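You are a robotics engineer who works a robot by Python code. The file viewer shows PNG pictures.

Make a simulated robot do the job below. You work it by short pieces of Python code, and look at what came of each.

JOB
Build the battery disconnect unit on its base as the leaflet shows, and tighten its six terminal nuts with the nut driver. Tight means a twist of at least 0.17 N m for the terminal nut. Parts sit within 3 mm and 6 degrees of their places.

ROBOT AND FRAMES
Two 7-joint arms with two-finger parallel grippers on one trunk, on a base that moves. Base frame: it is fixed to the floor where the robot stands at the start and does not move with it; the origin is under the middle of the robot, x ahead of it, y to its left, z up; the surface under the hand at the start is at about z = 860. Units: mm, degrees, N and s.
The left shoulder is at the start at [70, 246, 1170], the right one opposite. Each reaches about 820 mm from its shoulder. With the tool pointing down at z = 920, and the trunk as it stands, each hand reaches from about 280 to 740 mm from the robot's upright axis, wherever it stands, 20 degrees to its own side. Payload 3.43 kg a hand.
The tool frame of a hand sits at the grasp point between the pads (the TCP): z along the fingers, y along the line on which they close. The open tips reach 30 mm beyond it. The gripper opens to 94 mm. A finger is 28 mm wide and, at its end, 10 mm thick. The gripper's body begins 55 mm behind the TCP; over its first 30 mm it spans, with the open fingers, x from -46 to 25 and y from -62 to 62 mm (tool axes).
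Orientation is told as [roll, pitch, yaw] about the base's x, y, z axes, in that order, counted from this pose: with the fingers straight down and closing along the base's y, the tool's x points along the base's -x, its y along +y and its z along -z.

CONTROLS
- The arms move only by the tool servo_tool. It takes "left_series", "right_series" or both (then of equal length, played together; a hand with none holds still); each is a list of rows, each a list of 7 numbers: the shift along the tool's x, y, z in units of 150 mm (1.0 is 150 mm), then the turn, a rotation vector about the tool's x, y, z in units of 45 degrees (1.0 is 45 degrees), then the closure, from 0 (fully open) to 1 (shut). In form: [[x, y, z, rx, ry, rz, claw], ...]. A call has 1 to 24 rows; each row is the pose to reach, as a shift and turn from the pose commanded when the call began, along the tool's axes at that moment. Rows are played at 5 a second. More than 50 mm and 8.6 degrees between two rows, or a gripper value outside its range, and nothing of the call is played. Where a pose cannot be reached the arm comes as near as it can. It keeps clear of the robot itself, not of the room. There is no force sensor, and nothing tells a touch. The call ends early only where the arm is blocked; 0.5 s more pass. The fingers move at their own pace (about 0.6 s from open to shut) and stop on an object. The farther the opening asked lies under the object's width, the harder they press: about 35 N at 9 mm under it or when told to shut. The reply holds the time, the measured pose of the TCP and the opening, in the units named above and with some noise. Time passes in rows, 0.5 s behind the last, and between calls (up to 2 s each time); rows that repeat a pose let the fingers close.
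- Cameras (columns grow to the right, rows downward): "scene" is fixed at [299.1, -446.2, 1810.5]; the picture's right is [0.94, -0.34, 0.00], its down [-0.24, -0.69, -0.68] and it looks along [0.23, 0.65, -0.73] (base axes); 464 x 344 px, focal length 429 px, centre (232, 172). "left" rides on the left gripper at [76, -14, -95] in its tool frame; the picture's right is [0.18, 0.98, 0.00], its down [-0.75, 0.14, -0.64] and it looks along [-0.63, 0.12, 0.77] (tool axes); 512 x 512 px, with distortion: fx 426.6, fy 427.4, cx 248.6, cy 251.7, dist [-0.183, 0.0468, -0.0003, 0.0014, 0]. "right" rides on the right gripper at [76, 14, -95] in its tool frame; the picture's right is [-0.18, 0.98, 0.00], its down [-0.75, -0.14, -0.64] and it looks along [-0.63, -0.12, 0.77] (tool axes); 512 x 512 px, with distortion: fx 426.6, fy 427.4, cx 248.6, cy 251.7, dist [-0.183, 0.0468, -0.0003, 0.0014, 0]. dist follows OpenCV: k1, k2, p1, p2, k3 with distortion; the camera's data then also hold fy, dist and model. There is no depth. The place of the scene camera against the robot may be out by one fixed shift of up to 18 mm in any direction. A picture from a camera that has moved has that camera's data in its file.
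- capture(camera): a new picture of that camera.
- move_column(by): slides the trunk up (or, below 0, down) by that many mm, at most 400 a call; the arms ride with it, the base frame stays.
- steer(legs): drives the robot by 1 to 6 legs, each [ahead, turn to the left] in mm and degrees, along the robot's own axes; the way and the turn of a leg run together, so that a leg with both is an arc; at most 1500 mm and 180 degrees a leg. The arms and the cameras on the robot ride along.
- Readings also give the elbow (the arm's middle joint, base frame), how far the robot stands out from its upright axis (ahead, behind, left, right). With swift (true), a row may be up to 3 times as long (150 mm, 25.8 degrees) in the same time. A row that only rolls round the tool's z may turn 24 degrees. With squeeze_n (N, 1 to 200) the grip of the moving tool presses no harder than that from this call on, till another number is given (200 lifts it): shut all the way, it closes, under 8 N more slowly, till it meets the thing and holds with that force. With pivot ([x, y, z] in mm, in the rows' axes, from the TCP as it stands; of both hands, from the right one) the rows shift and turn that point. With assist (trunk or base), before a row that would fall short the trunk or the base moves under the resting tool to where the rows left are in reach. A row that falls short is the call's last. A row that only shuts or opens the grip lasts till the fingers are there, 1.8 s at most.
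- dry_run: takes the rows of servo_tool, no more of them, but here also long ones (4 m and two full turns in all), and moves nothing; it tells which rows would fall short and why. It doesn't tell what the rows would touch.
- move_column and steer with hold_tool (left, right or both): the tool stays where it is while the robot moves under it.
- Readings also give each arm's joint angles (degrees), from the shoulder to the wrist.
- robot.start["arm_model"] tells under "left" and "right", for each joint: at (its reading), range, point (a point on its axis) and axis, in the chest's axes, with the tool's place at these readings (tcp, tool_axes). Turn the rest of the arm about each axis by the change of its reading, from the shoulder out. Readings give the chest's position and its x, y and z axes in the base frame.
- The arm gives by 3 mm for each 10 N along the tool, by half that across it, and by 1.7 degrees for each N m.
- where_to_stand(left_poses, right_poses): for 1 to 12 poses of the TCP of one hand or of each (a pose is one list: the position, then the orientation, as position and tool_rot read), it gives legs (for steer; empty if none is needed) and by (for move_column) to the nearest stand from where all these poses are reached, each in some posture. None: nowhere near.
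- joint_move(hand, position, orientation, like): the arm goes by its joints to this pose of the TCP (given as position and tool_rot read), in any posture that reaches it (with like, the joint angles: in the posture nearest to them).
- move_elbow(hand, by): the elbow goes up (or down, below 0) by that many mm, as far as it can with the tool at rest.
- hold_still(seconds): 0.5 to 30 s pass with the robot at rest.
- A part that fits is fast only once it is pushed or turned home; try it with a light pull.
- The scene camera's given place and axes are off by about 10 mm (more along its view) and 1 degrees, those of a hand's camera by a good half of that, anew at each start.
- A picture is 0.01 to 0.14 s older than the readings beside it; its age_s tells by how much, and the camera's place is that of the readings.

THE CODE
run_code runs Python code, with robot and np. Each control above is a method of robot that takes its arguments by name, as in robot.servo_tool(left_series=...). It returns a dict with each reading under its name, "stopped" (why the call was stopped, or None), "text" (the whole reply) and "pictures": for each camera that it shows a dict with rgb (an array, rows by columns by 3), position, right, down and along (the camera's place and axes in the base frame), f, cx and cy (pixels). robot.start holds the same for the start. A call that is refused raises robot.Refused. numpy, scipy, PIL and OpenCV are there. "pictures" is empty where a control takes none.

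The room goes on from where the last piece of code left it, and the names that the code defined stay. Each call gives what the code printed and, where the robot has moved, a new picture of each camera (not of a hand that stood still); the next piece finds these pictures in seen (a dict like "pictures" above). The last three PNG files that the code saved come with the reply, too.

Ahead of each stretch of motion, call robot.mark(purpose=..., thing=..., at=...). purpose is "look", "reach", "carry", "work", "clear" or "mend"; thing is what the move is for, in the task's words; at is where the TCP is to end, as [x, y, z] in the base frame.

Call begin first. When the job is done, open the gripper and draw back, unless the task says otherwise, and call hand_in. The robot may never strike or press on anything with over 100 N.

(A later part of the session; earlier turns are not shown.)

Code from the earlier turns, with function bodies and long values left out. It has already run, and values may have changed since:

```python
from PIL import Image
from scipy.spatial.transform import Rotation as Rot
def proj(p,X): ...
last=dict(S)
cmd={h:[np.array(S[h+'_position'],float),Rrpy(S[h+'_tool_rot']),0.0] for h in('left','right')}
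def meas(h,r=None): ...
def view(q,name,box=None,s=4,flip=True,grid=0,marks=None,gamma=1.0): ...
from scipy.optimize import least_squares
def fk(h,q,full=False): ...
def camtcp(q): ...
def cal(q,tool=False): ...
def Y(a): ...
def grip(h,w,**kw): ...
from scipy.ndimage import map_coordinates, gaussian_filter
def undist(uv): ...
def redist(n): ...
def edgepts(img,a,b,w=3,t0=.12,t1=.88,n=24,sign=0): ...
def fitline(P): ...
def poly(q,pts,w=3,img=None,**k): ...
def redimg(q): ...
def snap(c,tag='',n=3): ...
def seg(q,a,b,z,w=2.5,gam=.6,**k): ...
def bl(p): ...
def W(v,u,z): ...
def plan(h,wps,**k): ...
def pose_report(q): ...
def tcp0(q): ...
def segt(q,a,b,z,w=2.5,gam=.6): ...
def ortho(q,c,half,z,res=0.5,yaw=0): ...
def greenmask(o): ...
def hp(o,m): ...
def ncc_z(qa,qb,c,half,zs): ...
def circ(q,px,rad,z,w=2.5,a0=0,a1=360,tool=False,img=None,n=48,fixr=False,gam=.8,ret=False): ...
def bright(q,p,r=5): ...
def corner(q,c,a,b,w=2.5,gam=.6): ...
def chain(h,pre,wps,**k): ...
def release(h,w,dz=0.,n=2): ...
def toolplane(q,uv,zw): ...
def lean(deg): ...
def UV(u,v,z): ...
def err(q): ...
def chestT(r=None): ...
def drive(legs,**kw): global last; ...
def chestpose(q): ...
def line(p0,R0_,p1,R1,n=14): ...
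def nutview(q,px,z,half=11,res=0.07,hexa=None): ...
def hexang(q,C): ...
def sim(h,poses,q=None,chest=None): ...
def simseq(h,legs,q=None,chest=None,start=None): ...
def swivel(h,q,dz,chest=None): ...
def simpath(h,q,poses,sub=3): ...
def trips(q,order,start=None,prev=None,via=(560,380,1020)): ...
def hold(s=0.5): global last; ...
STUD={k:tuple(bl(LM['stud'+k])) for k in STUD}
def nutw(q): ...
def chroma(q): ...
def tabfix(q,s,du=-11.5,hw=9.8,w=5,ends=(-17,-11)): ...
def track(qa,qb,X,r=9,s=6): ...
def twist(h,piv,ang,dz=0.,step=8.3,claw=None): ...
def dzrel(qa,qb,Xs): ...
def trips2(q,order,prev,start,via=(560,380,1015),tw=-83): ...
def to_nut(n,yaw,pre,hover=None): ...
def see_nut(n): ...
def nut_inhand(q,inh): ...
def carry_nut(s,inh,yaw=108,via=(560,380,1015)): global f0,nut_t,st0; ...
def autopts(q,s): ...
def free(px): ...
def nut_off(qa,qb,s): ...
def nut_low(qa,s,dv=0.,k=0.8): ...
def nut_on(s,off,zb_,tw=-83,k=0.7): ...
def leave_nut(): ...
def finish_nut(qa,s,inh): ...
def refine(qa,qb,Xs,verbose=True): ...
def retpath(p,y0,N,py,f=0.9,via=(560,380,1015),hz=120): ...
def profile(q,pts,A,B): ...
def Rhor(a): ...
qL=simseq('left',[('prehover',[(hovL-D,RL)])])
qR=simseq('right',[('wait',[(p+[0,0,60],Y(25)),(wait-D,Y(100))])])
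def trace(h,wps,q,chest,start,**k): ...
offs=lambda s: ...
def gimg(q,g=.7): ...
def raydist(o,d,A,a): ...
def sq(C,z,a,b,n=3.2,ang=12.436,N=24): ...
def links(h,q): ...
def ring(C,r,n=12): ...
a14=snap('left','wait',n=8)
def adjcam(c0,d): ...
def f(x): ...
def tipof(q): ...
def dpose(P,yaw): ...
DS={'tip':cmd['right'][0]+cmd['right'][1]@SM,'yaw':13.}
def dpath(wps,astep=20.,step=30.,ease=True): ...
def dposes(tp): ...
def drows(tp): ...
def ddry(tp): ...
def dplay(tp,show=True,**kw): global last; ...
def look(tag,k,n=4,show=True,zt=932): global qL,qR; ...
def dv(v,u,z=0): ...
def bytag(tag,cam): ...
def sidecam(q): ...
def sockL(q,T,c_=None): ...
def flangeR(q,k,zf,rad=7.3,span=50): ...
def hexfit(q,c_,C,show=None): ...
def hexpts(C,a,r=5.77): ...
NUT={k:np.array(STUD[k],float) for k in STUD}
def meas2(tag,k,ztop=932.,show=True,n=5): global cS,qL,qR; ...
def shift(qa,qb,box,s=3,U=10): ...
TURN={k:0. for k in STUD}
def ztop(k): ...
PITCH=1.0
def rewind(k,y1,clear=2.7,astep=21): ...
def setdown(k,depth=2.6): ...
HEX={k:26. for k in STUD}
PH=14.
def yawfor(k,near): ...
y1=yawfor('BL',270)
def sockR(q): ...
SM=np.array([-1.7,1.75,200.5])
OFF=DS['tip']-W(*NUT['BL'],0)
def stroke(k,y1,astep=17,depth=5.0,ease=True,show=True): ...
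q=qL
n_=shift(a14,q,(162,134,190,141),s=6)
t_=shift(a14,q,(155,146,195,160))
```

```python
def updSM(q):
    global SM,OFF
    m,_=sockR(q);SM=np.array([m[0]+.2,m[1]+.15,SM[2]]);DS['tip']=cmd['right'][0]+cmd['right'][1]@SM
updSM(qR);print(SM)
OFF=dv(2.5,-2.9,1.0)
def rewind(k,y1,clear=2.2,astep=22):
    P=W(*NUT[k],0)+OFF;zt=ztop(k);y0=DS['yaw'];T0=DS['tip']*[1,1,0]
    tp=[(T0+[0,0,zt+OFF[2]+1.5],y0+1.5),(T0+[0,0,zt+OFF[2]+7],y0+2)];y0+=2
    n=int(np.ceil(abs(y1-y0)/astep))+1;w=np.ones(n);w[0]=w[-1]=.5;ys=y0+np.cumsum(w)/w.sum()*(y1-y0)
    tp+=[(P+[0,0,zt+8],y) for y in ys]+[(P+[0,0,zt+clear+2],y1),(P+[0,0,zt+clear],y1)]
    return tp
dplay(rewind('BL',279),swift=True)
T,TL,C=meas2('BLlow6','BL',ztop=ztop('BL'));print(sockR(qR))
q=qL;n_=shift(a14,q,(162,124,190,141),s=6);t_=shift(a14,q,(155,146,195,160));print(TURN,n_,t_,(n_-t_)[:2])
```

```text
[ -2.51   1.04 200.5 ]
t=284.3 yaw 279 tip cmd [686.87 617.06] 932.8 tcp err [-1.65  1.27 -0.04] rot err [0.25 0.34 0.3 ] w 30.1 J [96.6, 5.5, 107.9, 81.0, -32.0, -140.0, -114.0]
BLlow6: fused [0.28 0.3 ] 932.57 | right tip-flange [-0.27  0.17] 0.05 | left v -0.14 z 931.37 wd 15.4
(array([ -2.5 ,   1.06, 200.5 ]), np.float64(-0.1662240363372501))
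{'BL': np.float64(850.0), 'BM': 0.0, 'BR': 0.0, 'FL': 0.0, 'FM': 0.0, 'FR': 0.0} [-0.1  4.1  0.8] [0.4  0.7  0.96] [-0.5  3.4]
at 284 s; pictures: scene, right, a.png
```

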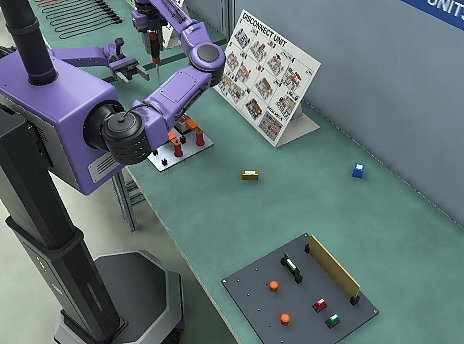

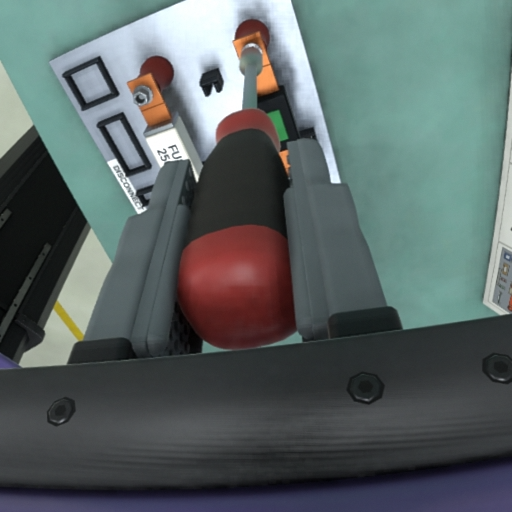

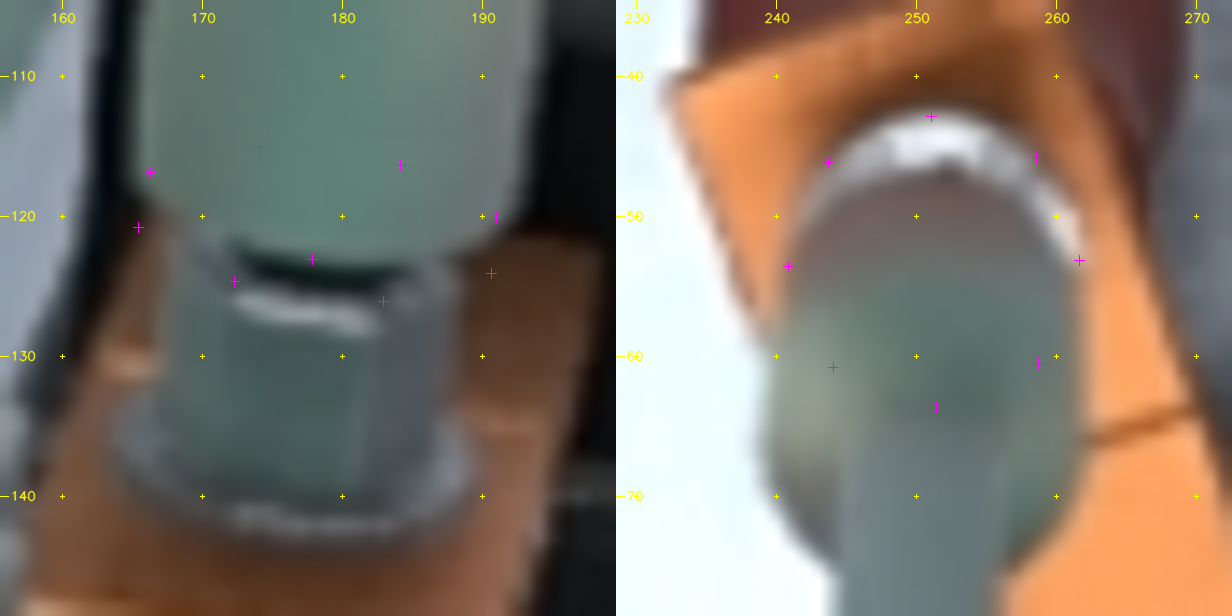

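```python
print(proj(cS,W(*NUT['BL'],923))-proj(cS,W(*NUT['BL'],924)))
def rerr():
    t,R=meas('right');return Rot.from_matrix(R@cmd['right'][1].T).as_rotvec(degrees=True)[2]
def zerr(): return meas('right')[0][2]-cmd['right'][0][2]
OFF=OFF+dv(-0.3,-0.2)
dplay(setdown('BL',3.2))
if zerr()<0.6:
    stroke('BL',DS['yaw']-120,astep=15)
    print(rerr())
    for i in range(12):
        if rerr()>0.55: break
        stroke('BL',DS['yaw']-15,astep=8,show=False);print(TURN['BL'],'rot err',round(rerr(),2),'z err',round(zerr(),1),'w',last['right_gripper_width'],'J7',last['right_joint angles'][6])
T,TL,C=meas2('BLturn6','BL',ztop=ztop('BL'));print(sockR(qR))
q=qL;n_=shift(a14,q,(162,134,190,141),s=7);t_=shift(a14,q,(155,146,195,160));print(TURN,n_,t_,(n_-t_)[:2])
```

```text
[-0.18  1.63]
t=285.4 yaw 279 tip cmd [686.57 616.86] 927.4 tcp err [-1.43  0.45 -0.74] rot err [0.43 0.47 0.4 ] w 30.1 J [95.6, 5.8, 108.0, 81.7, -33.0, -139.5, -114.3]
t=287.7 yaw 159 tip cmd [686.57 616.86] 925.3 tcp err [-0.47  1.6  -1.61] rot err [0.49 0.45 0.3 ] w 30.1 J [118.1, 8.4, 81.2, 82.5, -27.0, -108.3, -18.8]
0.29842577674139065
985.0 rot err -0.1 z err -1.3 w 30.1 J7 -7.0
1000.0 rot err 0.1 z err -1.2 w 30.1 J7 5.7
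1015.0 rot err 0.1 z err -2.4 w 30.1 J7 17.2
1030.0 rot err 0.0 z err -2.3 w 30.1 J7 29.7
1045.0 rot err 0.2 z err -2.3 w 30.1 J7 41.0
1060.0 rot err -0.1 z err -0.7 w 30.1 J7 53.9
1075.0 rot err 0.0 z err -0.2 w 30.1 J7 65.0
1090.0 rot err 0.2 z err -0.4 w 30.1 J7 77.4
1105.0 rot err -0.0 z err -0.3 w 30.1 J7 88.7
1120.0 rot err 0.2 z err -0.2 w 30.1 J7 99.8
1135.0 rot err -0.0 z err -0.1 w 30.1 J7 112.2
1150.0 rot err 0.2 z err -1.5 w 30.1 J7 123.6
BLturn6: fused [-0.08  0.22] 924.4 | right tip-flange [-0.54 -0.38] 0.06 | left v 0.56 z 924.8 wd 16.6
(array([ -2.64,   0.83, 200.5 ]), np.float64(-0.11155541037938536))
{'BL': np.float64(1150.0), 'BM': 0.0, 'BR': 0.0, 'FL': 0.0, 'FM': 0.0, 'FR': 0.0} [0.7  4.9  0.85] [0.9  0.5  0.96] [-0.2  4.4]
at 299 s; pictures: scene, right, a.png
```

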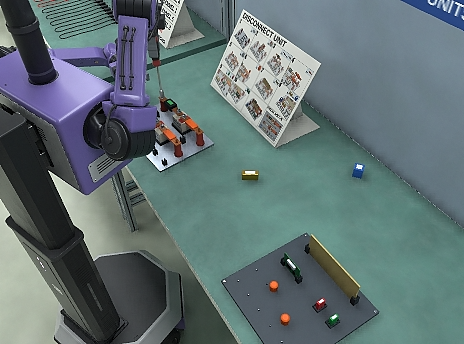

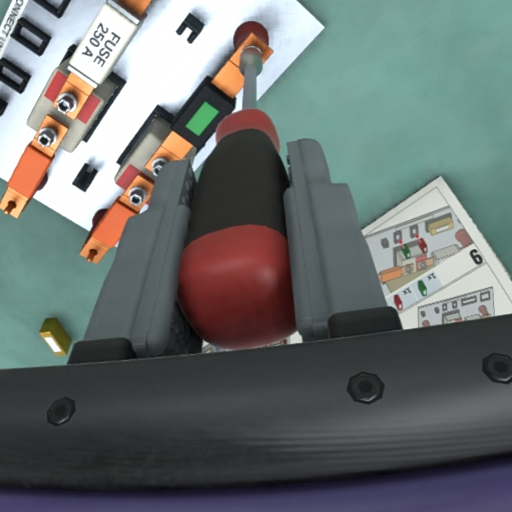

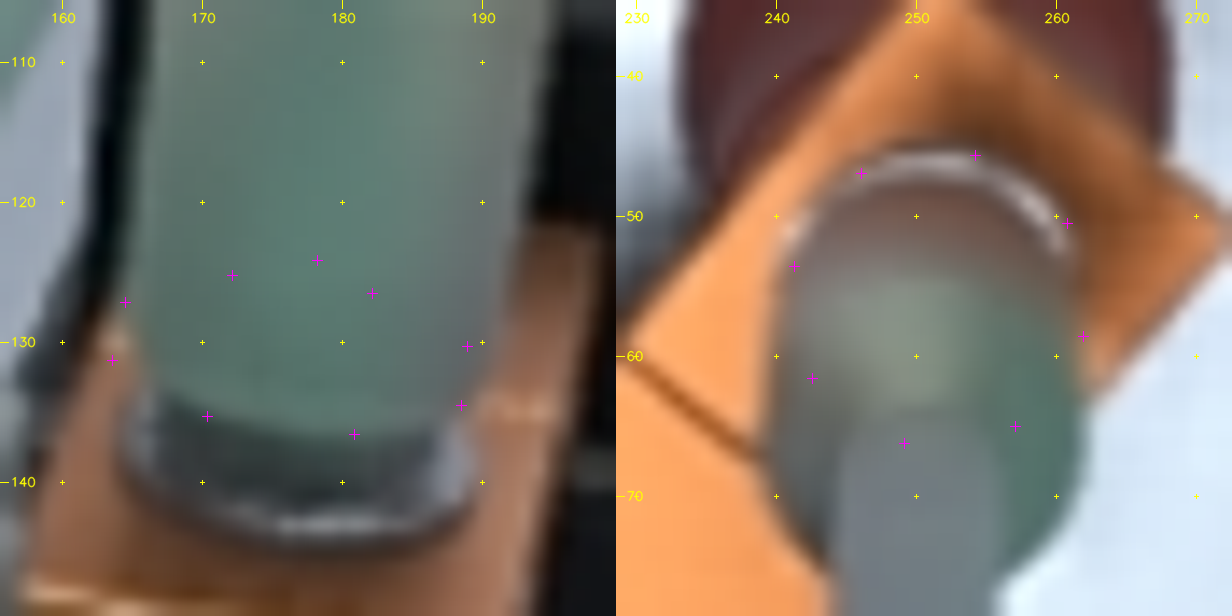

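```python
PITCH=0.85
updSM(qR);print(SM,HEX['BL'])
OFF=dv(2.2,-3.0,1.0)
dplay(rewind('BL',279),swift=True)
T,TL,C=meas2('BLlow7','BL',ztop=ztop('BL'));print(sockR(qR))
q=qL;n_=shift(a14,q,(162,124,190,141),s=7);t_=shift(a14,q,(155,146,195,160));print(TURN,n_,t_,(n_-t_)[:2])
ims=[view(bytag(t,'left'),None,(155,110,200,160),s=8,flip=False,gamma=.7,grid=10) for t in ['BLlow','BLlow4','BLlow6','BLlow7']]
Image.fromarray(np.hstack(ims)).save('b.png')
```

```text
[ -2.44   0.98 200.5 ] 22.0
t=303.8 yaw 279 tip cmd [686.57 616.96] 932.5 tcp err [-1.47  1.82 -0.68] rot err [ 0.25  0.34 -0.1 ] w 30.1 J [96.9, 5.7, 107.4, 81.2, -32.2, -139.1, -114.4]
BLlow7: fused [-0.13 -0.  ] 932.59 | right tip-flange [-0.29 -0.53] 0.05 | left v -0.31 z 930.79 wd 15.4
(array([ -2.63,   0.85, 200.5 ]), np.float64(-0.17536687405232285))
{'BL': np.float64(1150.0), 'BM': 0.0, 'BR': 0.0, 'FL': 0.0, 'FM': 0.0, 'FR': 0.0} [-0.4   5.1   0.75] [0.3  0.7  0.96] [-0.7  4.4]
at 304 s; pictures: scene, right, a.png, b.png
```

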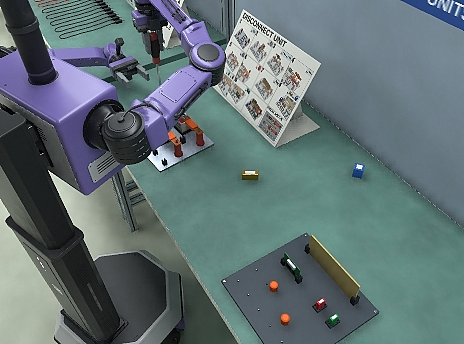

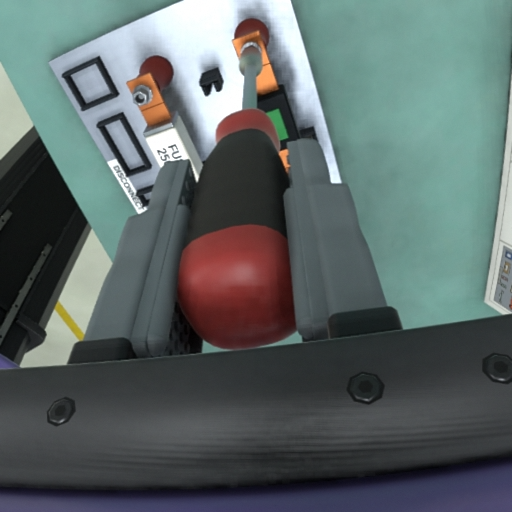

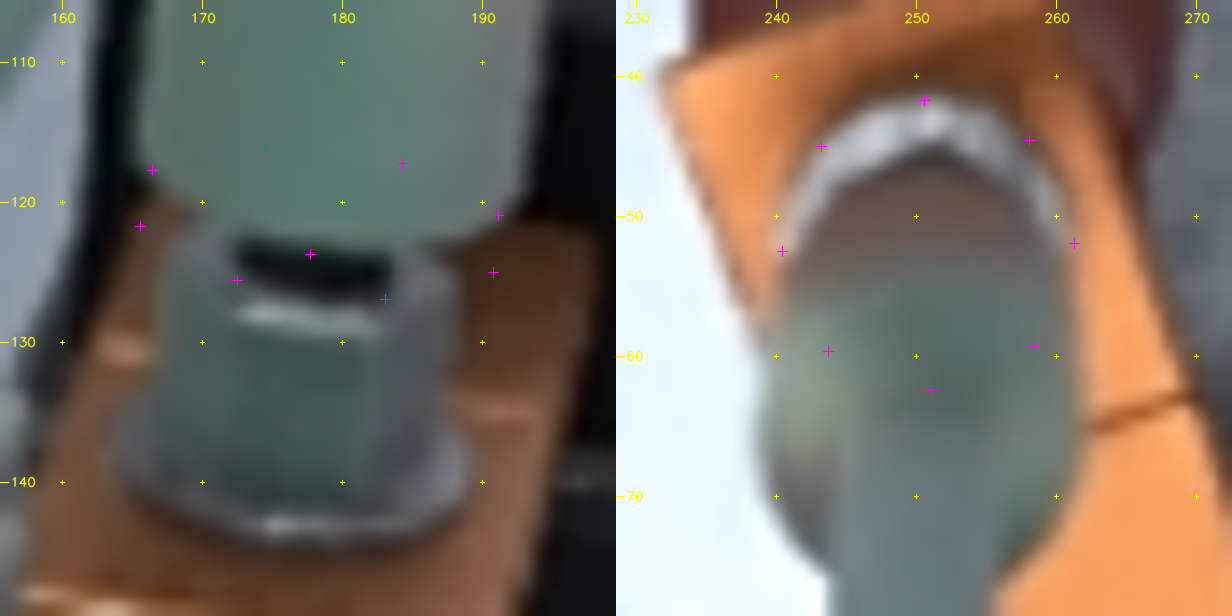

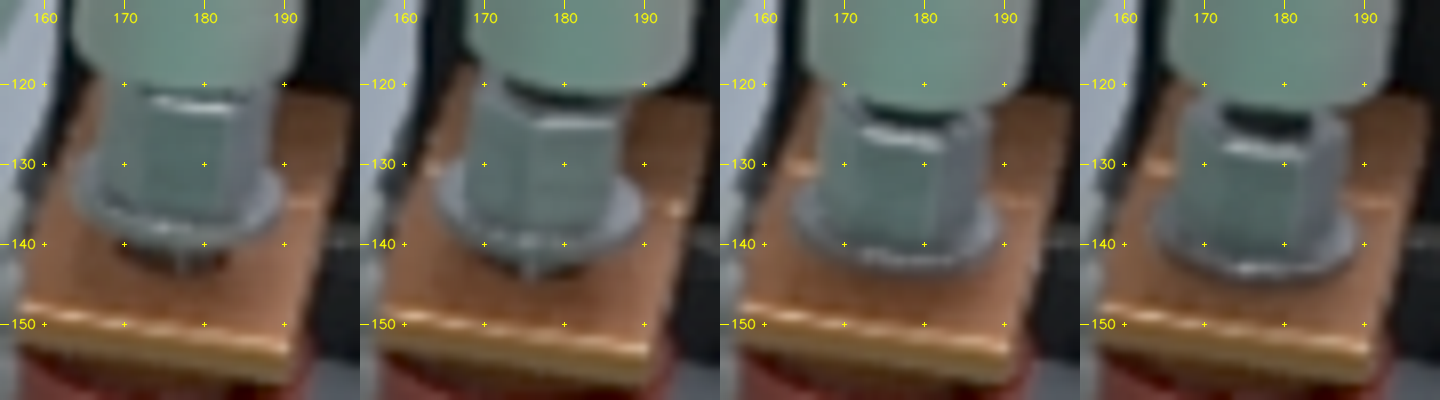

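```python
PITCH=1.0
OFF=OFF+dv(-0.2,0.1)
dplay(setdown('BL',3.6))
def feel(k,step=15,n=12,thr=0.55):
    for i in range(n):
        stroke(k,DS['yaw']-step,astep=8,show=False);print(TURN[k],'yaw',DS['yaw'],'rot err',round(rerr(),2),'z err',round(zerr(),1),'w',last['right_gripper_width'])
        if rerr()>thr: break
if zerr()<0.6: feel('BL',15,12)
T,TL,C=meas2('BLturn7','BL',ztop=ztop('BL'));print(sockR(qR))
```

```text
t=304.7 yaw 279 tip cmd [686.37 617.06] 926.2 tcp err [-3.55  0.39  2.69] rot err [0.36 0.26 0.1 ] w 30.1 J [96.4, 5.8, 107.3, 81.7, -33.0, -138.6, -114.5]
BLturn7: fused [-1.26  0.72] 929.27 | right tip-flange [-1.16  0.06] 0.05 | left v -1.2 z 929.47 wd 15.2
(array([ -2.64,   0.85, 200.5 ]), np.float64(-0.1745297460664072))
at 305 s; pictures: scene, right, left, a.png
```

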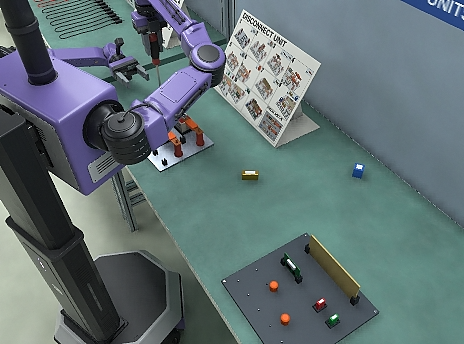

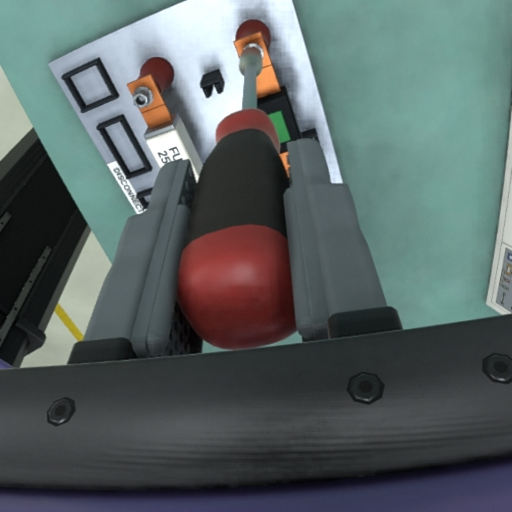

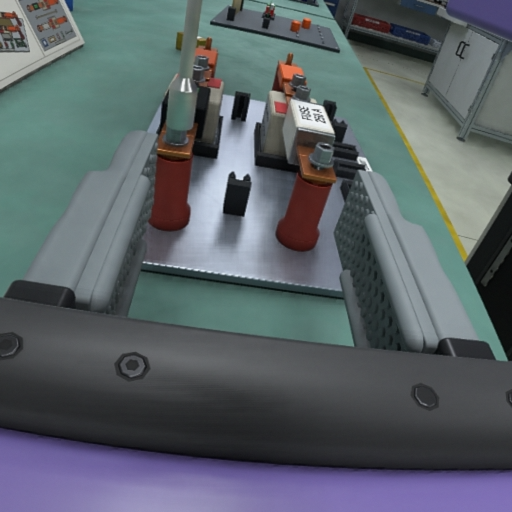

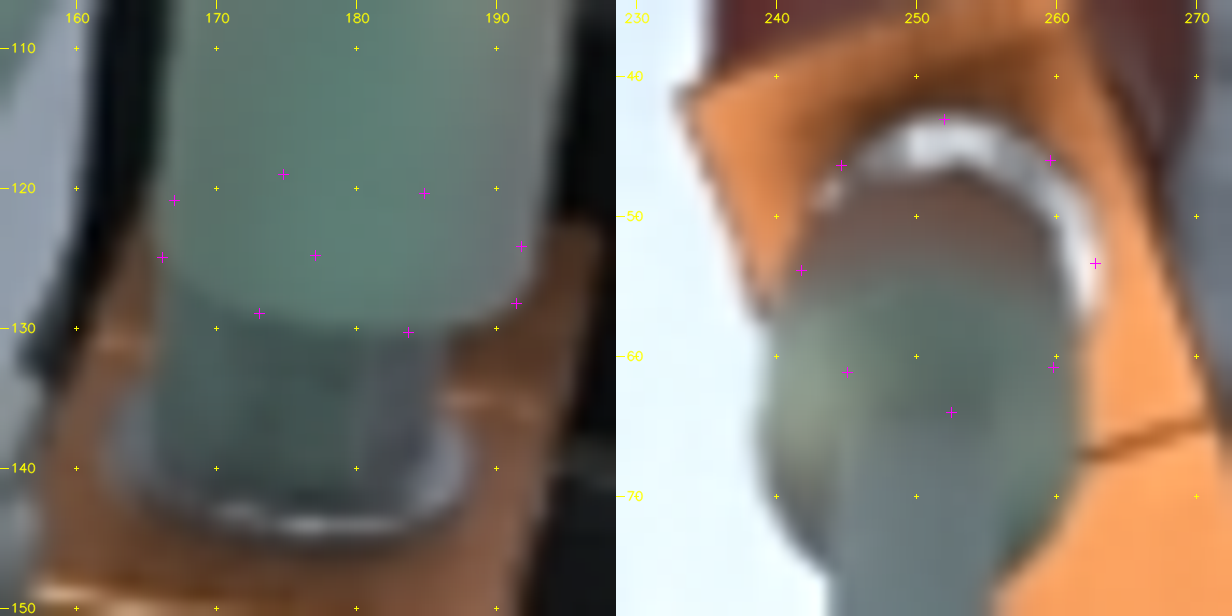

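```python
def retry(k,d,depth=3.6,dy=0):
    global OFF
    T0=DS['tip']*[1,1,0];OFF=OFF+d;P=W(*NUT[k],0)+OFF;zt=ztop(k);y=DS['yaw']+dy
    return [(T0+[0,0,zt+OFF[2]+2],DS['yaw']),(P+[0,0,zt+3.5],y),(P+[0,0,zt+1.5],y),(P+[0,0,zt-.7],y),(P+[0,0,zt-depth],y)]
dplay(retry('BL',dv(0.9,-0.1)))
if zerr()<0.8: feel('BL',15,12)
T,TL,C=meas2('BLturn7','BL',ztop=ztop('BL'));print(sockR(qR))
```

```text
t=306.2 yaw 279 tip cmd [687.27 616.96] 926.2 tcp err [-3.14  0.91  0.19] rot err [ 0.01  0.61 -0.1 ] w 30.1 J [96.2, 5.8, 107.1, 81.5, -33.3, -138.3, -115.0]
1165.0 yaw 264.0 rot err 0.1 z err -1.0 w 30.1
1180.0 yaw 249.0 rot err 0.1 z err -1.4 w 30.1
1195.0 yaw 234.0 rot err 0.2 z err -1.1 w 30.1
1210.0 yaw 219.0 rot err -0.1 z err -1.1 w 30.1
1225.0 yaw 204.0 rot err 0.1 z err 0.1 w 30.1
1240.0 yaw 189.0 rot err 0.1 z err 0.2 w 30.1
1255.0 yaw 174.0 rot err 0.1 z err 1.1 w 30.1
1270.0 yaw 159.0 rot err 0.3 z err 0.0 w 30.1
1285.0 yaw 144.0 rot err 0.3 z err 0.7 w 30.1
1300.0 yaw 129.0 rot err 0.0 z err 0.4 w 30.1
1315.0 yaw 114.0 rot err 0.2 z err -0.5 w 30.1
1330.0 yaw 99.0 rot err 0.0 z err -0.6 w 30.1
BLturn7: fused [-0.44 -0.78] 924.2 | right tip-flange [-0.87 -1.73] 0.03 | left v 0.07 z 924.4 wd 15.4
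(array([ -3.06,   0.46, 200.5 ]), np.float64(-0.3243552154972967))
at 319 s; pictures: scene, right, a.png
```

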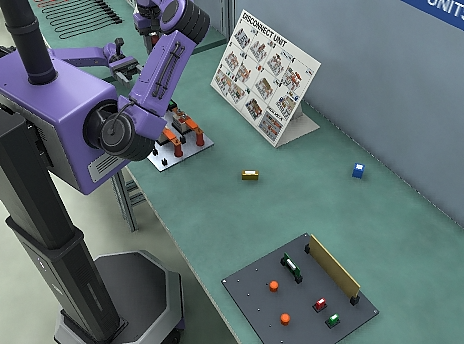

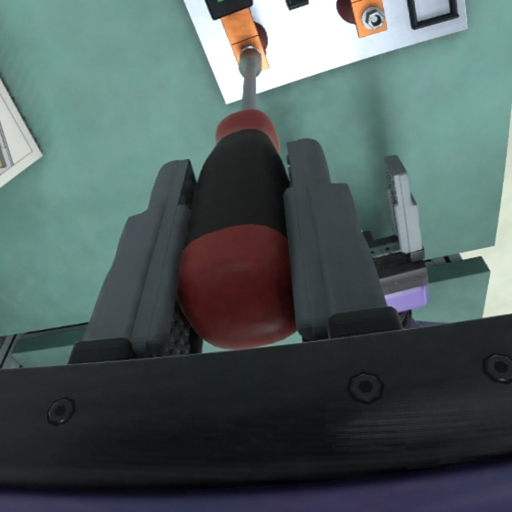

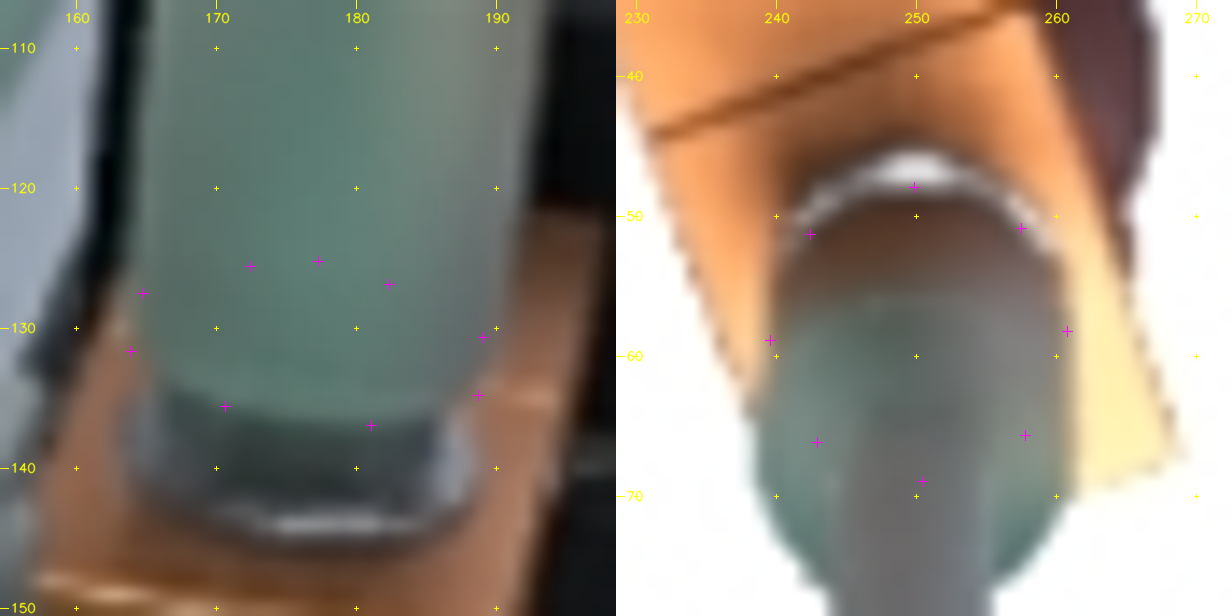

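```python
updSM(qR);OFF=DS['tip']-W(*NUT['BL'],0);OFF[2]=1.0;OFF=OFF+dv(0,0.5)
feel('BL',15,8)
T,TL,C=meas2('BLturn8','BL',ztop=ztop('BL'));print(sockR(qR))
ims=[view(bytag(t,'left'),None,(155,110,200,160),s=8,flip=False,gamma=.7,grid=10) for t in ['BLturn5','BLturn6','BLturn7','BLturn8']]
Image.fromarray(np.hstack(ims)).save('b.png')
```

```text
1345.0 yaw 84.0 rot err 0.2 z err -0.4 w 30.1
1360.0 yaw 69.0 rot err 0.2 z err -0.4 w 30.1
1375.0 yaw 54.0 rot err 0.3 z err -0.4 w 30.1
1390.0 yaw 39.0 rot err 0.9 z err -0.7 w 30.1
BLturn8: fused [0.24 0.24] 923.8 | right tip-flange [-0.97 -0.28] 0.07 | left v 0.59 z 923.6 wd 16.5
(array([ -2.8 ,   0.66, 200.5 ]), np.float64(-0.1288546073689734))
at 323 s; pictures: scene, right, a.png, b.png
```

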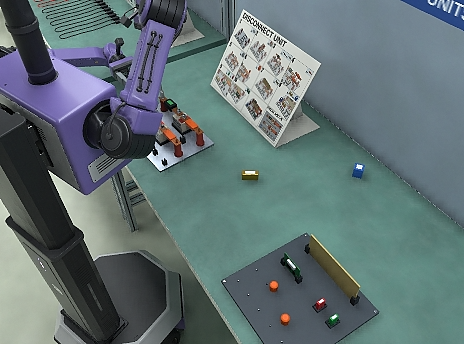

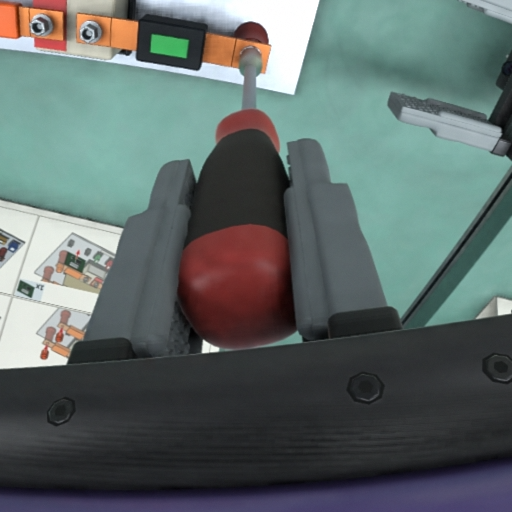

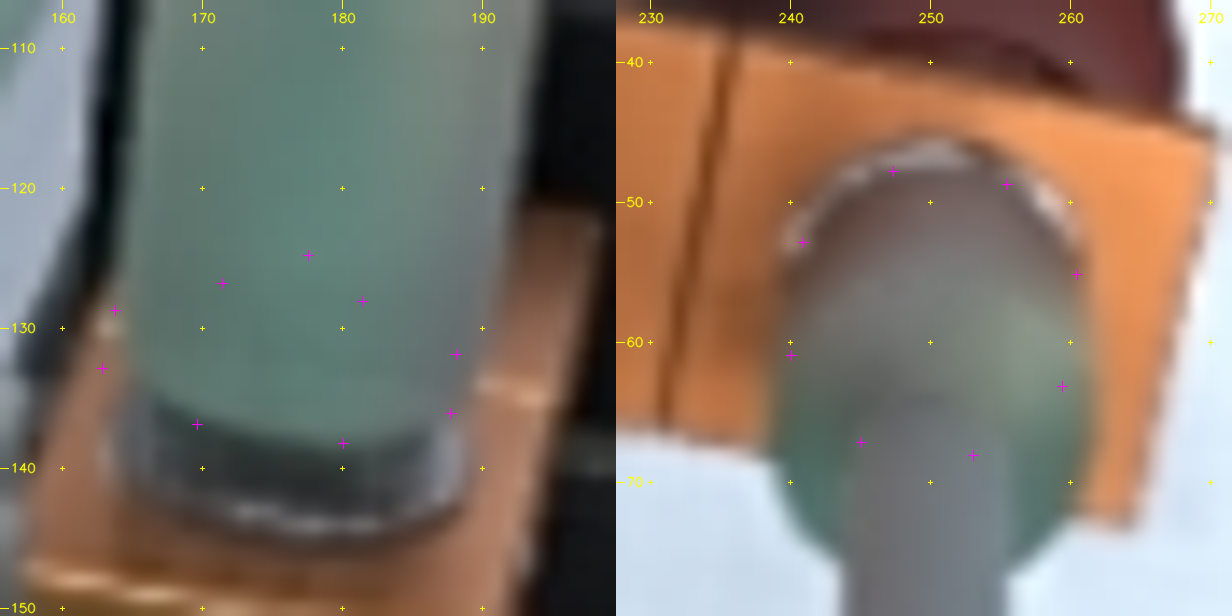

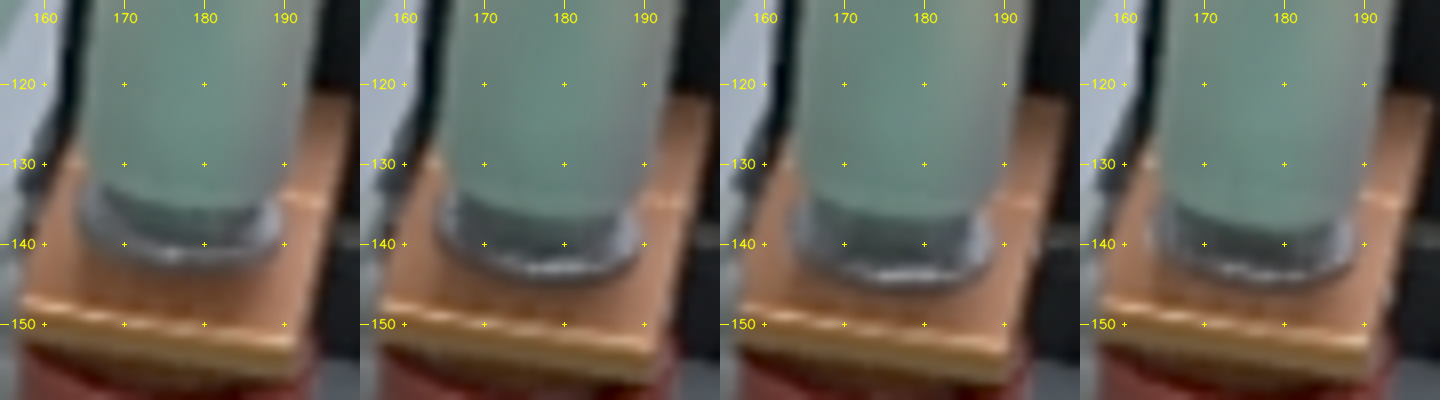

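```python
def yawerr(q):
    t,R=camtcp(q);pf,Rf=fk(q['cam'],q['J']);Rf=q['chestR']@Rf
    return np.array([Rot.from_matrix(X@q['cmd'][1].T).as_rotvec(degrees=True)[2] for X in (R,q['R'],Rf)])
for tag in ['BLturn1','BLturn2','BLturn3','BLturn4','BLturn5','BLturn6','BLturn7','BLturn8','BLlow6','BLlow7']: print(tag,yawerr(bytag(tag,'right')))
print([yawerr(snap('right','t',n=1))[0].round(2) for i in range(5)])
print(last['text'])
ims=[view(bytag(t,'right'),None,(160,100,330,360),s=3,flip=False,gamma=.6) for t in ['BLturn7','BLturn8']]
Image.fromarray(np.hstack(ims)).save('b.png')
```

```text
BLturn1 [-0.04  0.1   0.14]
BLturn2 [0.18 0.3  0.32]
BLturn3 [-0.11  0.1   0.04]
BLturn4 [0.07 0.2  0.21]
BLturn5 [-0.11  0.1   0.14]
BLturn6 [-0.03  0.2   0.13]
BLturn7 [-0.17  0.    0.08]
BLturn8 [0.66 0.9  1.02]
BLlow6 [0.17 0.3  0.22]
BLlow7 [-0.19 -0.1   0.04]
[np.float64(0.66), np.float64(0.66), np.float64(0.66), np.float64(0.66), np.float64(0.66)]
time_s: 323.1
left_position: [387.4, 908.9, 954.1]
left_tool_rot: [156.6, 89.5, -95.5]
left_gripper_width: 65.8
left_joint angles: [40.9, 56.0, 121.7, 84.3, 127.2, 99.5, -133.9]
left_elbow: [14.8, 1003.1, 1041.0]
right_position: [460.2, 799.0, 1123.9]
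right_tool_rot: [0.4, 0.4, 39.9]
right_gripper_width: 30.1
right_joint angles: [142.1, -1.9, 53.1, 82.9, -4.0, -86.9, 75.6]
right_elbow: [447.6, 469.7, 1382.1]
right joints allow a turn about the tool's z of: [90.0, -310.0]
trunk travel left (down, up): [-750.0, 90.0]
robot x, y, heading: [114.7, 503.2, 34.2]
stands out: [571.0, 272.0, 546.0, 311.0]
chest position: [112.7, 501.7, 1169.3]
chest axes: [[0.829, 0.5592, -0.0004], [-0.5592, 0.829, -0.0007], [0.0, 0.0008, 1.0]]
at 323 s; pictures: b.png
```

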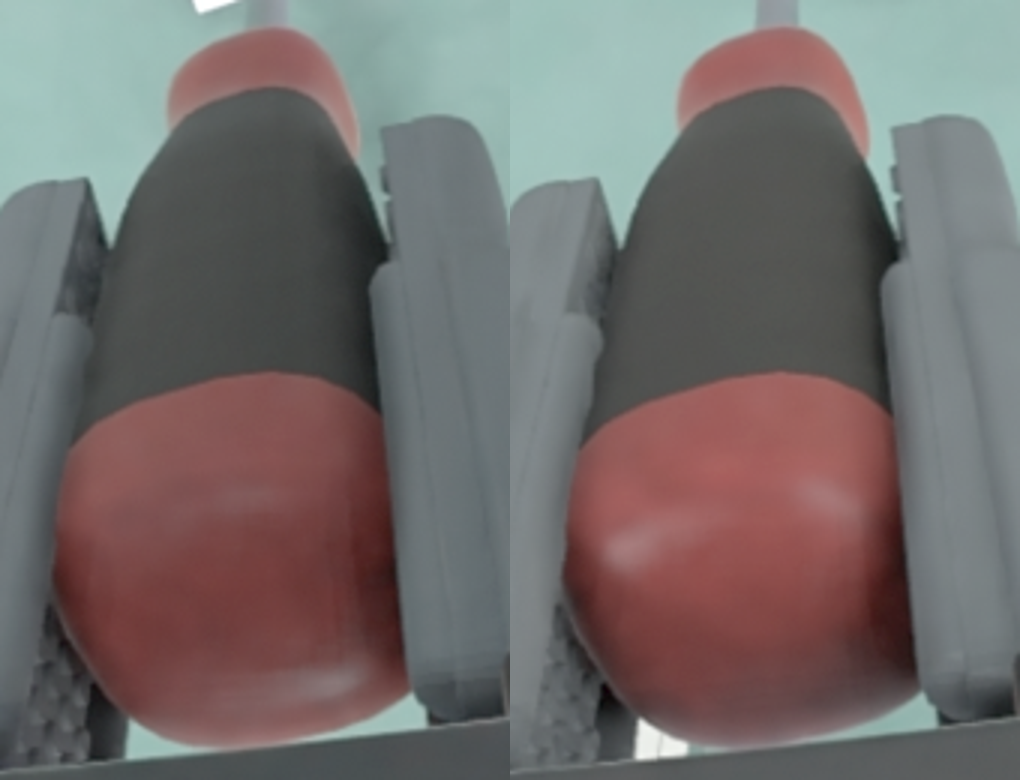

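```python
LAG={'BL':0.8}
def travel(k0,k1,y1,clear=2.5,astep=22,zc=948):
    P=W(*NUT[k1],0)+OFF;zt=ztop(k1);y0=DS['yaw'];T0=DS['tip']*[1,1,0]
    tp=[(T0+[0,0,DS['tip'][2]+1],y0+3),(T0+[0,0,ztop(k0)+OFF[2]+4],y0+3.5),(T0+[0,0,zc-4],y0+4)];y0+=4
    n=max(int(np.ceil(abs(y1-y0)/astep))+1,int(np.linalg.norm(P-T0)/25)+2);w=np.ones(n);w[0]=w[-1]=.5;f=np.cumsum(w)/w.sum()
    tp+=[((T0+(P-T0)*x)*[1,1,0]+[0,0,zc],y0+x*(y1-y0)) for x in f]+[(P+[0,0,zt+clear+4],y1),(P+[0,0,zt+clear+1.5],y1),(P+[0,0,zt+clear],y1)]
    return tp
NUT['FL']=np.array(STUD['FL'])+[-0.4,-0.2]
for k in('FM','FR','BM','BR'): NUT[k]=np.array(STUD[k])+[-0.3,-0.4]
OFF=dv(2.7,-2.9,1.0)
tp=travel('BL','FL',280,clear=4)
robot.mark(purpose='carry',thing='nut driver to the front-left terminal nut',at=[float(x) for x in dpose(*tp[-1])[0]])
print(len(tp),ddry(tp))
dplay(tp,swift=True)
T,TL,C=meas2('FLlow','FL',ztop=ztop('FL'));print(sockR(qR),bl(C)-NUT['FL'])
view(qL,'b.png',box=(140,90,350,200),s=6,flip=False,gamma=.8);
```

```text
18 every row is in reach
t=327.0 yaw 280 tip cmd [602.89 617.2 ] 937.0 tcp err [-2.16  1.    1.7 ] rot err [-0.05  0.3  -0.1 ] w 30.0 J [98.7, 4.1, 107.9, 92.8, -27.6, -137.6, -102.2]
FLlow: fused [-0.01 -1.33] 938.26 | right tip-flange [ 0.23 -0.82] 0.03 | left v 0.02 z 937.56 wd 15.1
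(array([ -2.39,   0.87, 200.5 ]), np.float64(-0.12540247511276512)) [-0.24 -0.51]
at 327 s; pictures: scene, right, a.png, b.png
```

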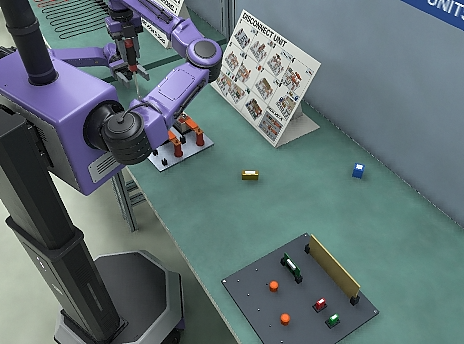

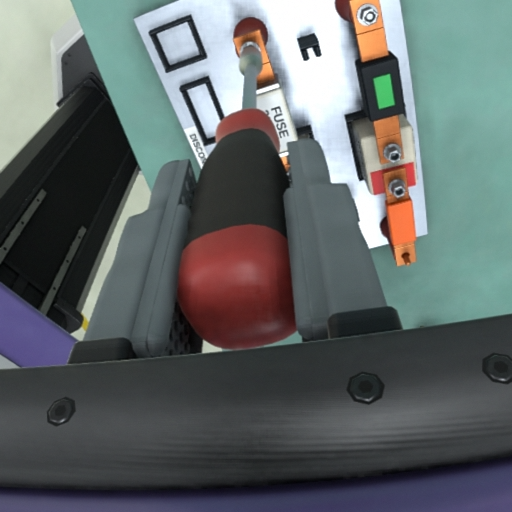

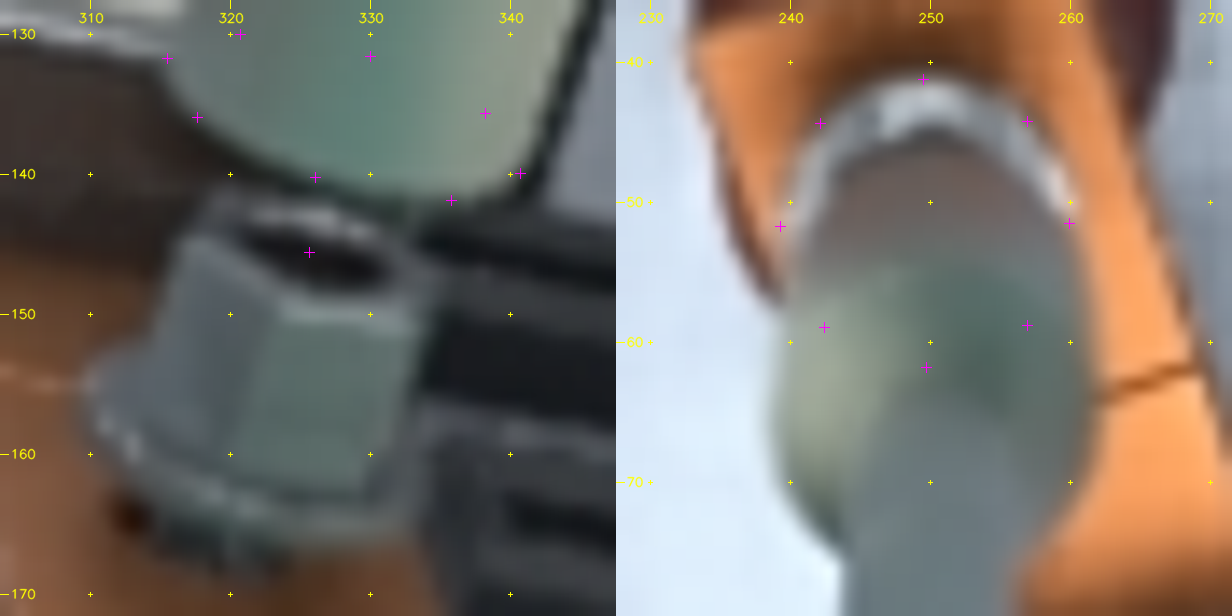

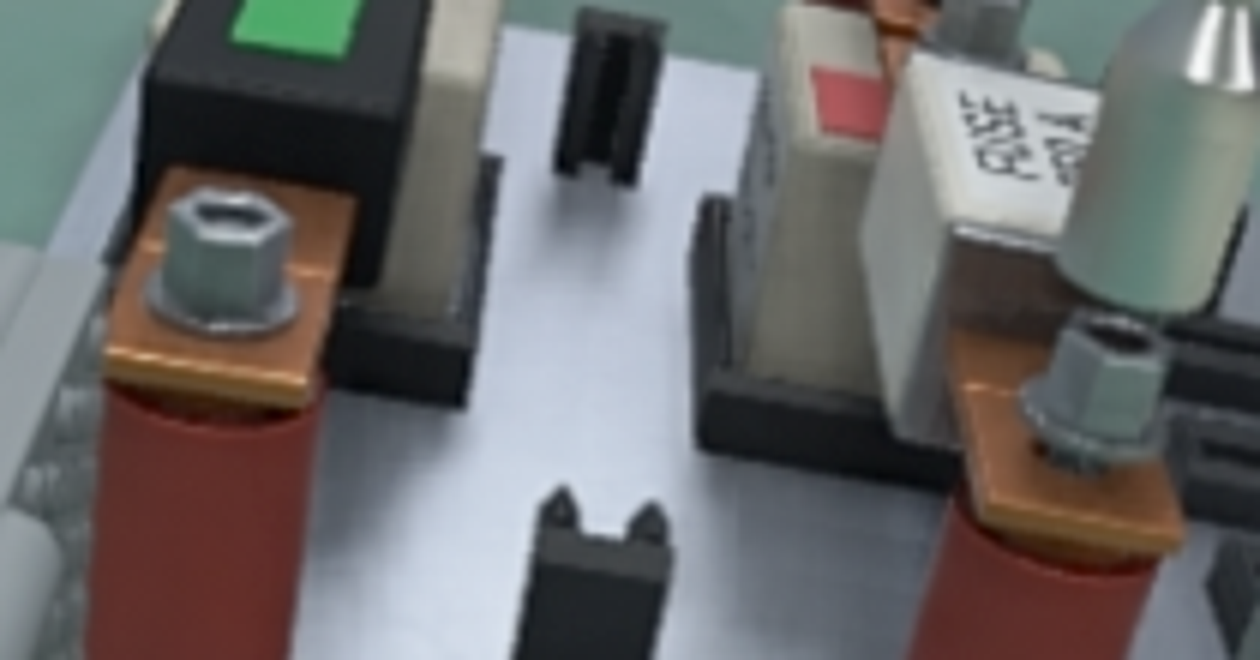

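```python
C0=W(*NUT['BL'],928.2)
a1_,C1=hexfit(qL,cS,C0);a2_,C2=hexfit(qR,cal(qR),C0);print(a1_,a2_,bl(C1)-NUT['BL'],bl(C2)-NUT['BL'])
pc=proj(cS,C0);i1=view(qL,None,(pc[0]-18,pc[1]-10,pc[0]+18,pc[1]+26),s=16,flip=False,marks=proj(cS,hexpts(C1,a1_)),gamma=.8)
pc=proj(cal(qR),C0);i2=view(qR,None,(pc[0]-18,0,pc[0]+18,36),s=16,flip=False,marks=proj(cal(qR),hexpts(C2,a2_)),gamma=1.2)
Image.fromarray(np.hstack([i1[:570],i2[:570]])).save('a.png')
for k in('BM','BR'): print(k,*[(a,bl(C_)-NUT[k]) for a,C_ in [hexfit(qR,cal(qR),W(*NUT[k],932))]])
```

```text
23.43093446418664 23.68548128742581 [-0.23  0.36] [-0.21 -0.49]
BM (np.float64(28.015964909026707), array([ 0.  , -0.37]))
BR (np.float64(24.889244037723593), array([-0.3 , -1.04]))
at 327 s; pictures: a.png
```

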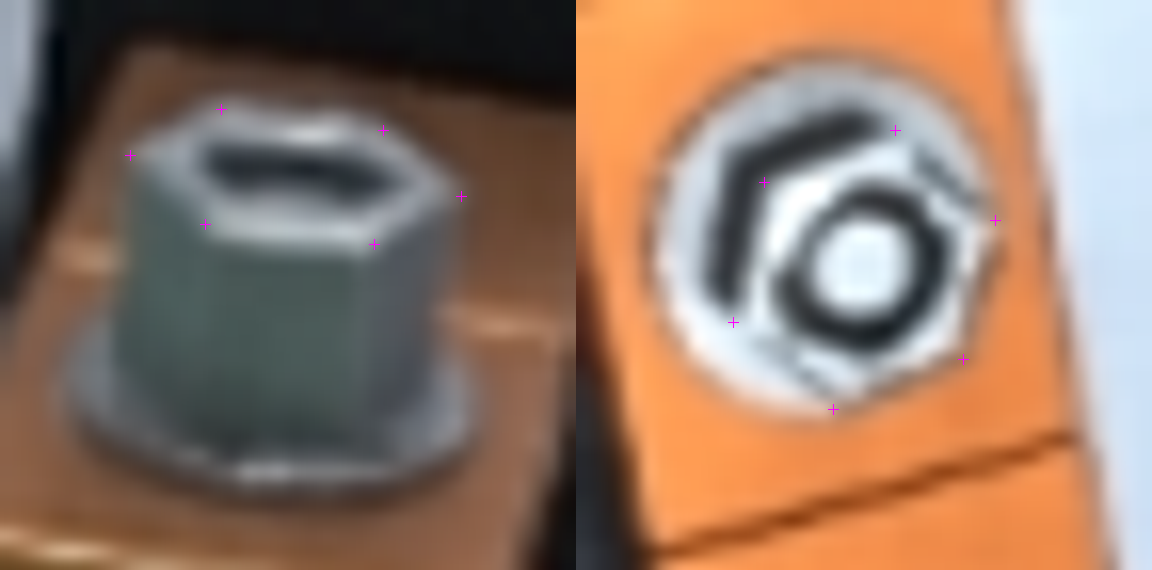

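```python
PH=16.
def combo(k,T,TL,C):
    f=bl(T)-NUT[k];r=bl(T)-bl(C);l=(bl(TL)-NUT[k])[0]
    if np.linalg.norm(r-f)>1.4: r=f
    return np.array([np.median([f[0],r[0],l]),.45*f[1]+.55*r[1]])
def onstroke(k,y1,off,depth=4.3,gain=.85):
    global OFF
    OFF=OFF-gain*dv(*off);P=W(*NUT[k],0)+OFF;zt=ztop(k);y0=DS['yaw'];z0=DS['tip'][2]-OFF[2]
    tp=[(P+[0,0,z],y0) for z in(min(z0-.7,zt+1.8),zt-.3,zt-2.8)]
    a=y0-y1;n=min(21,int(np.ceil(a/16))+1);w=np.ones(n);w[0]=w[-1]=.5;f=np.cumsum(w)/w.sum()
    tp+=[(P+[0,0,zt-depth-a*x/360],y0-a*x) for x in f]
    d=ddry(tp)
    if 'every row' not in d: print(d);return False
    r=dplay(tp,swift=True);TURN[k]+=a;HEX[k]=(y1-13)%60
    return not r['stopped']
updSM(qR);OFF=DS['tip']-W(*NUT['FL'],0);OFF[2]=0.2
off=combo('FL',T,TL,C);print(off)
robot.mark(purpose='work',thing='front-left terminal nut',at=[float(x) for x in dpose(W(*NUT['FL'],924),0)[0]])
onstroke('FL',-45,off)
T,TL,C=meas2('FLturn1','FL',ztop=ztop('FL'));print(sockR(qR),ztop('FL'))
```

```text
[ 0.02 -1.05]
t=332.4 yaw -45 tip cmd [603.38 618.69] 927.0 tcp err [-2.79  0.81  3.4 ] rot err [0.35 0.21 0.3 ] w 30.0 J [161.9, -10.6, 48.5, 94.1, 15.0, -77.6, 152.4]
FLturn1: fused [0.92 1.6 ] 931.45 | right tip-flange [0.2 0.9] 0.05 | left v 0.51 z 931.95 wd 14.9
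(array([ -2.76,   0.61, 200.5 ]), np.float64(-0.26662342170225034)) 931.0972222222222
at 332 s; pictures: scene, right, a.png
```

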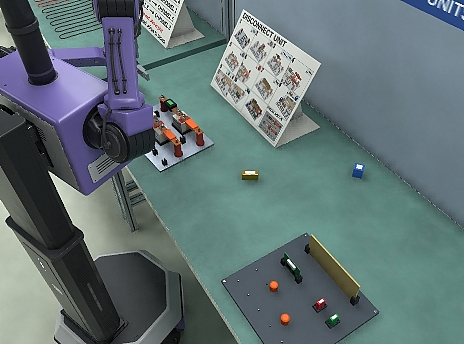

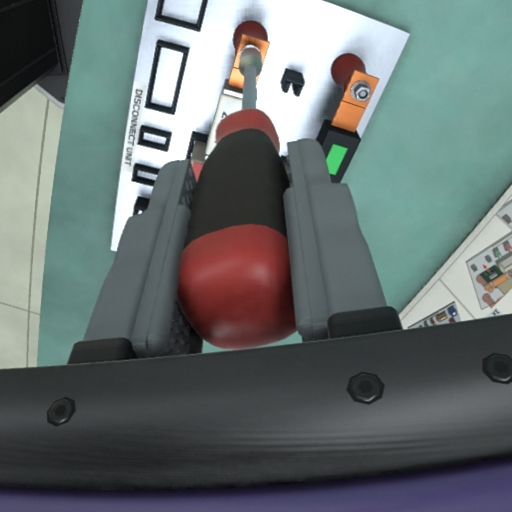

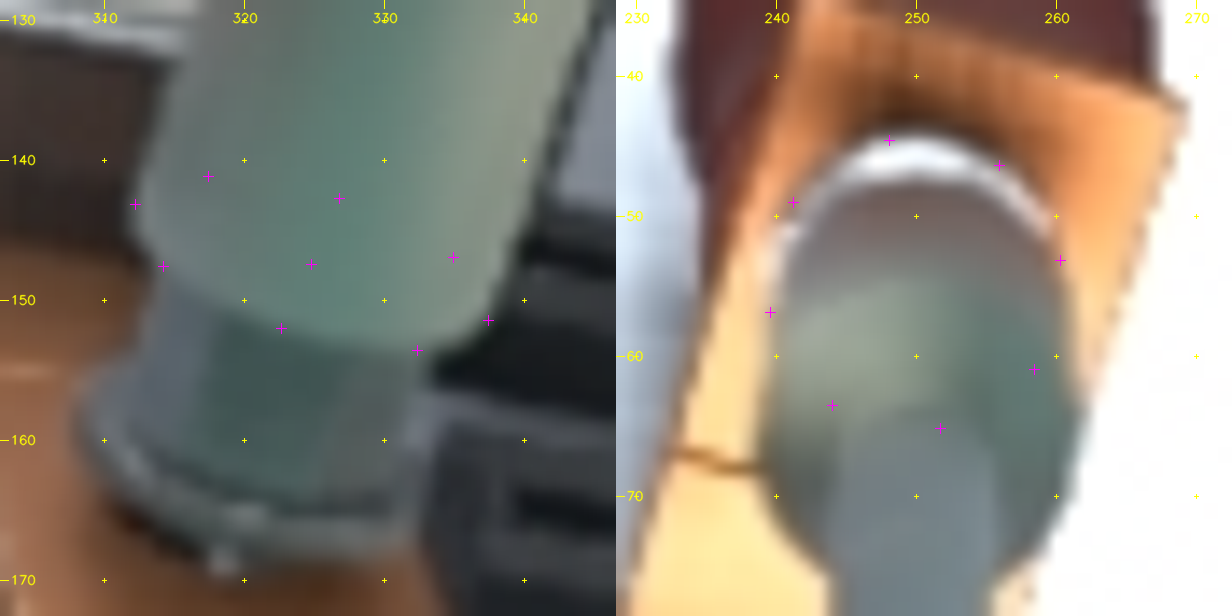

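```python
HEX['FL']=1.
def hexnow(k,q=None,c_=None):
    return hexfit(q or qL,c_ or cS,W(*NUT[k],ztop(k)))[0]
OFF=OFF+dv(-0.2,-0.6);OFF[2]=0.0
tp=rewind('FL',317,clear=2.2);print(len(tp),ddry(tp))
dplay(tp,swift=True)
T,TL,C=meas2('FLlow2','FL',ztop=ztop('FL'));print(sockR(qR),ztop('FL'),hexnow('FL'),combo('FL',T,TL,C))
```

```text
22 every row is in reach
t=337.1 yaw 317 tip cmd [603.18 618.09] 933.3 tcp err [-1.46  0.22  2.  ] rot err [0.19 0.5  0.1 ] w 30.0 J [95.1, 3.5, 110.5, 93.7, -27.6, -141.9, -135.2]
FLlow2: fused [0.51 0.66] 935.51 | right tip-flange [-0.06  0.62] 0.06 | left v -0.27 z 933.21 wd 14.8
(array([ -2.75,   0.68, 200.5 ]), np.float64(-0.14862879378993124)) 931.0972222222222 4.7270382679742795 [-0.06  0.64]
at 337 s; pictures: scene, right, left, a.png
```

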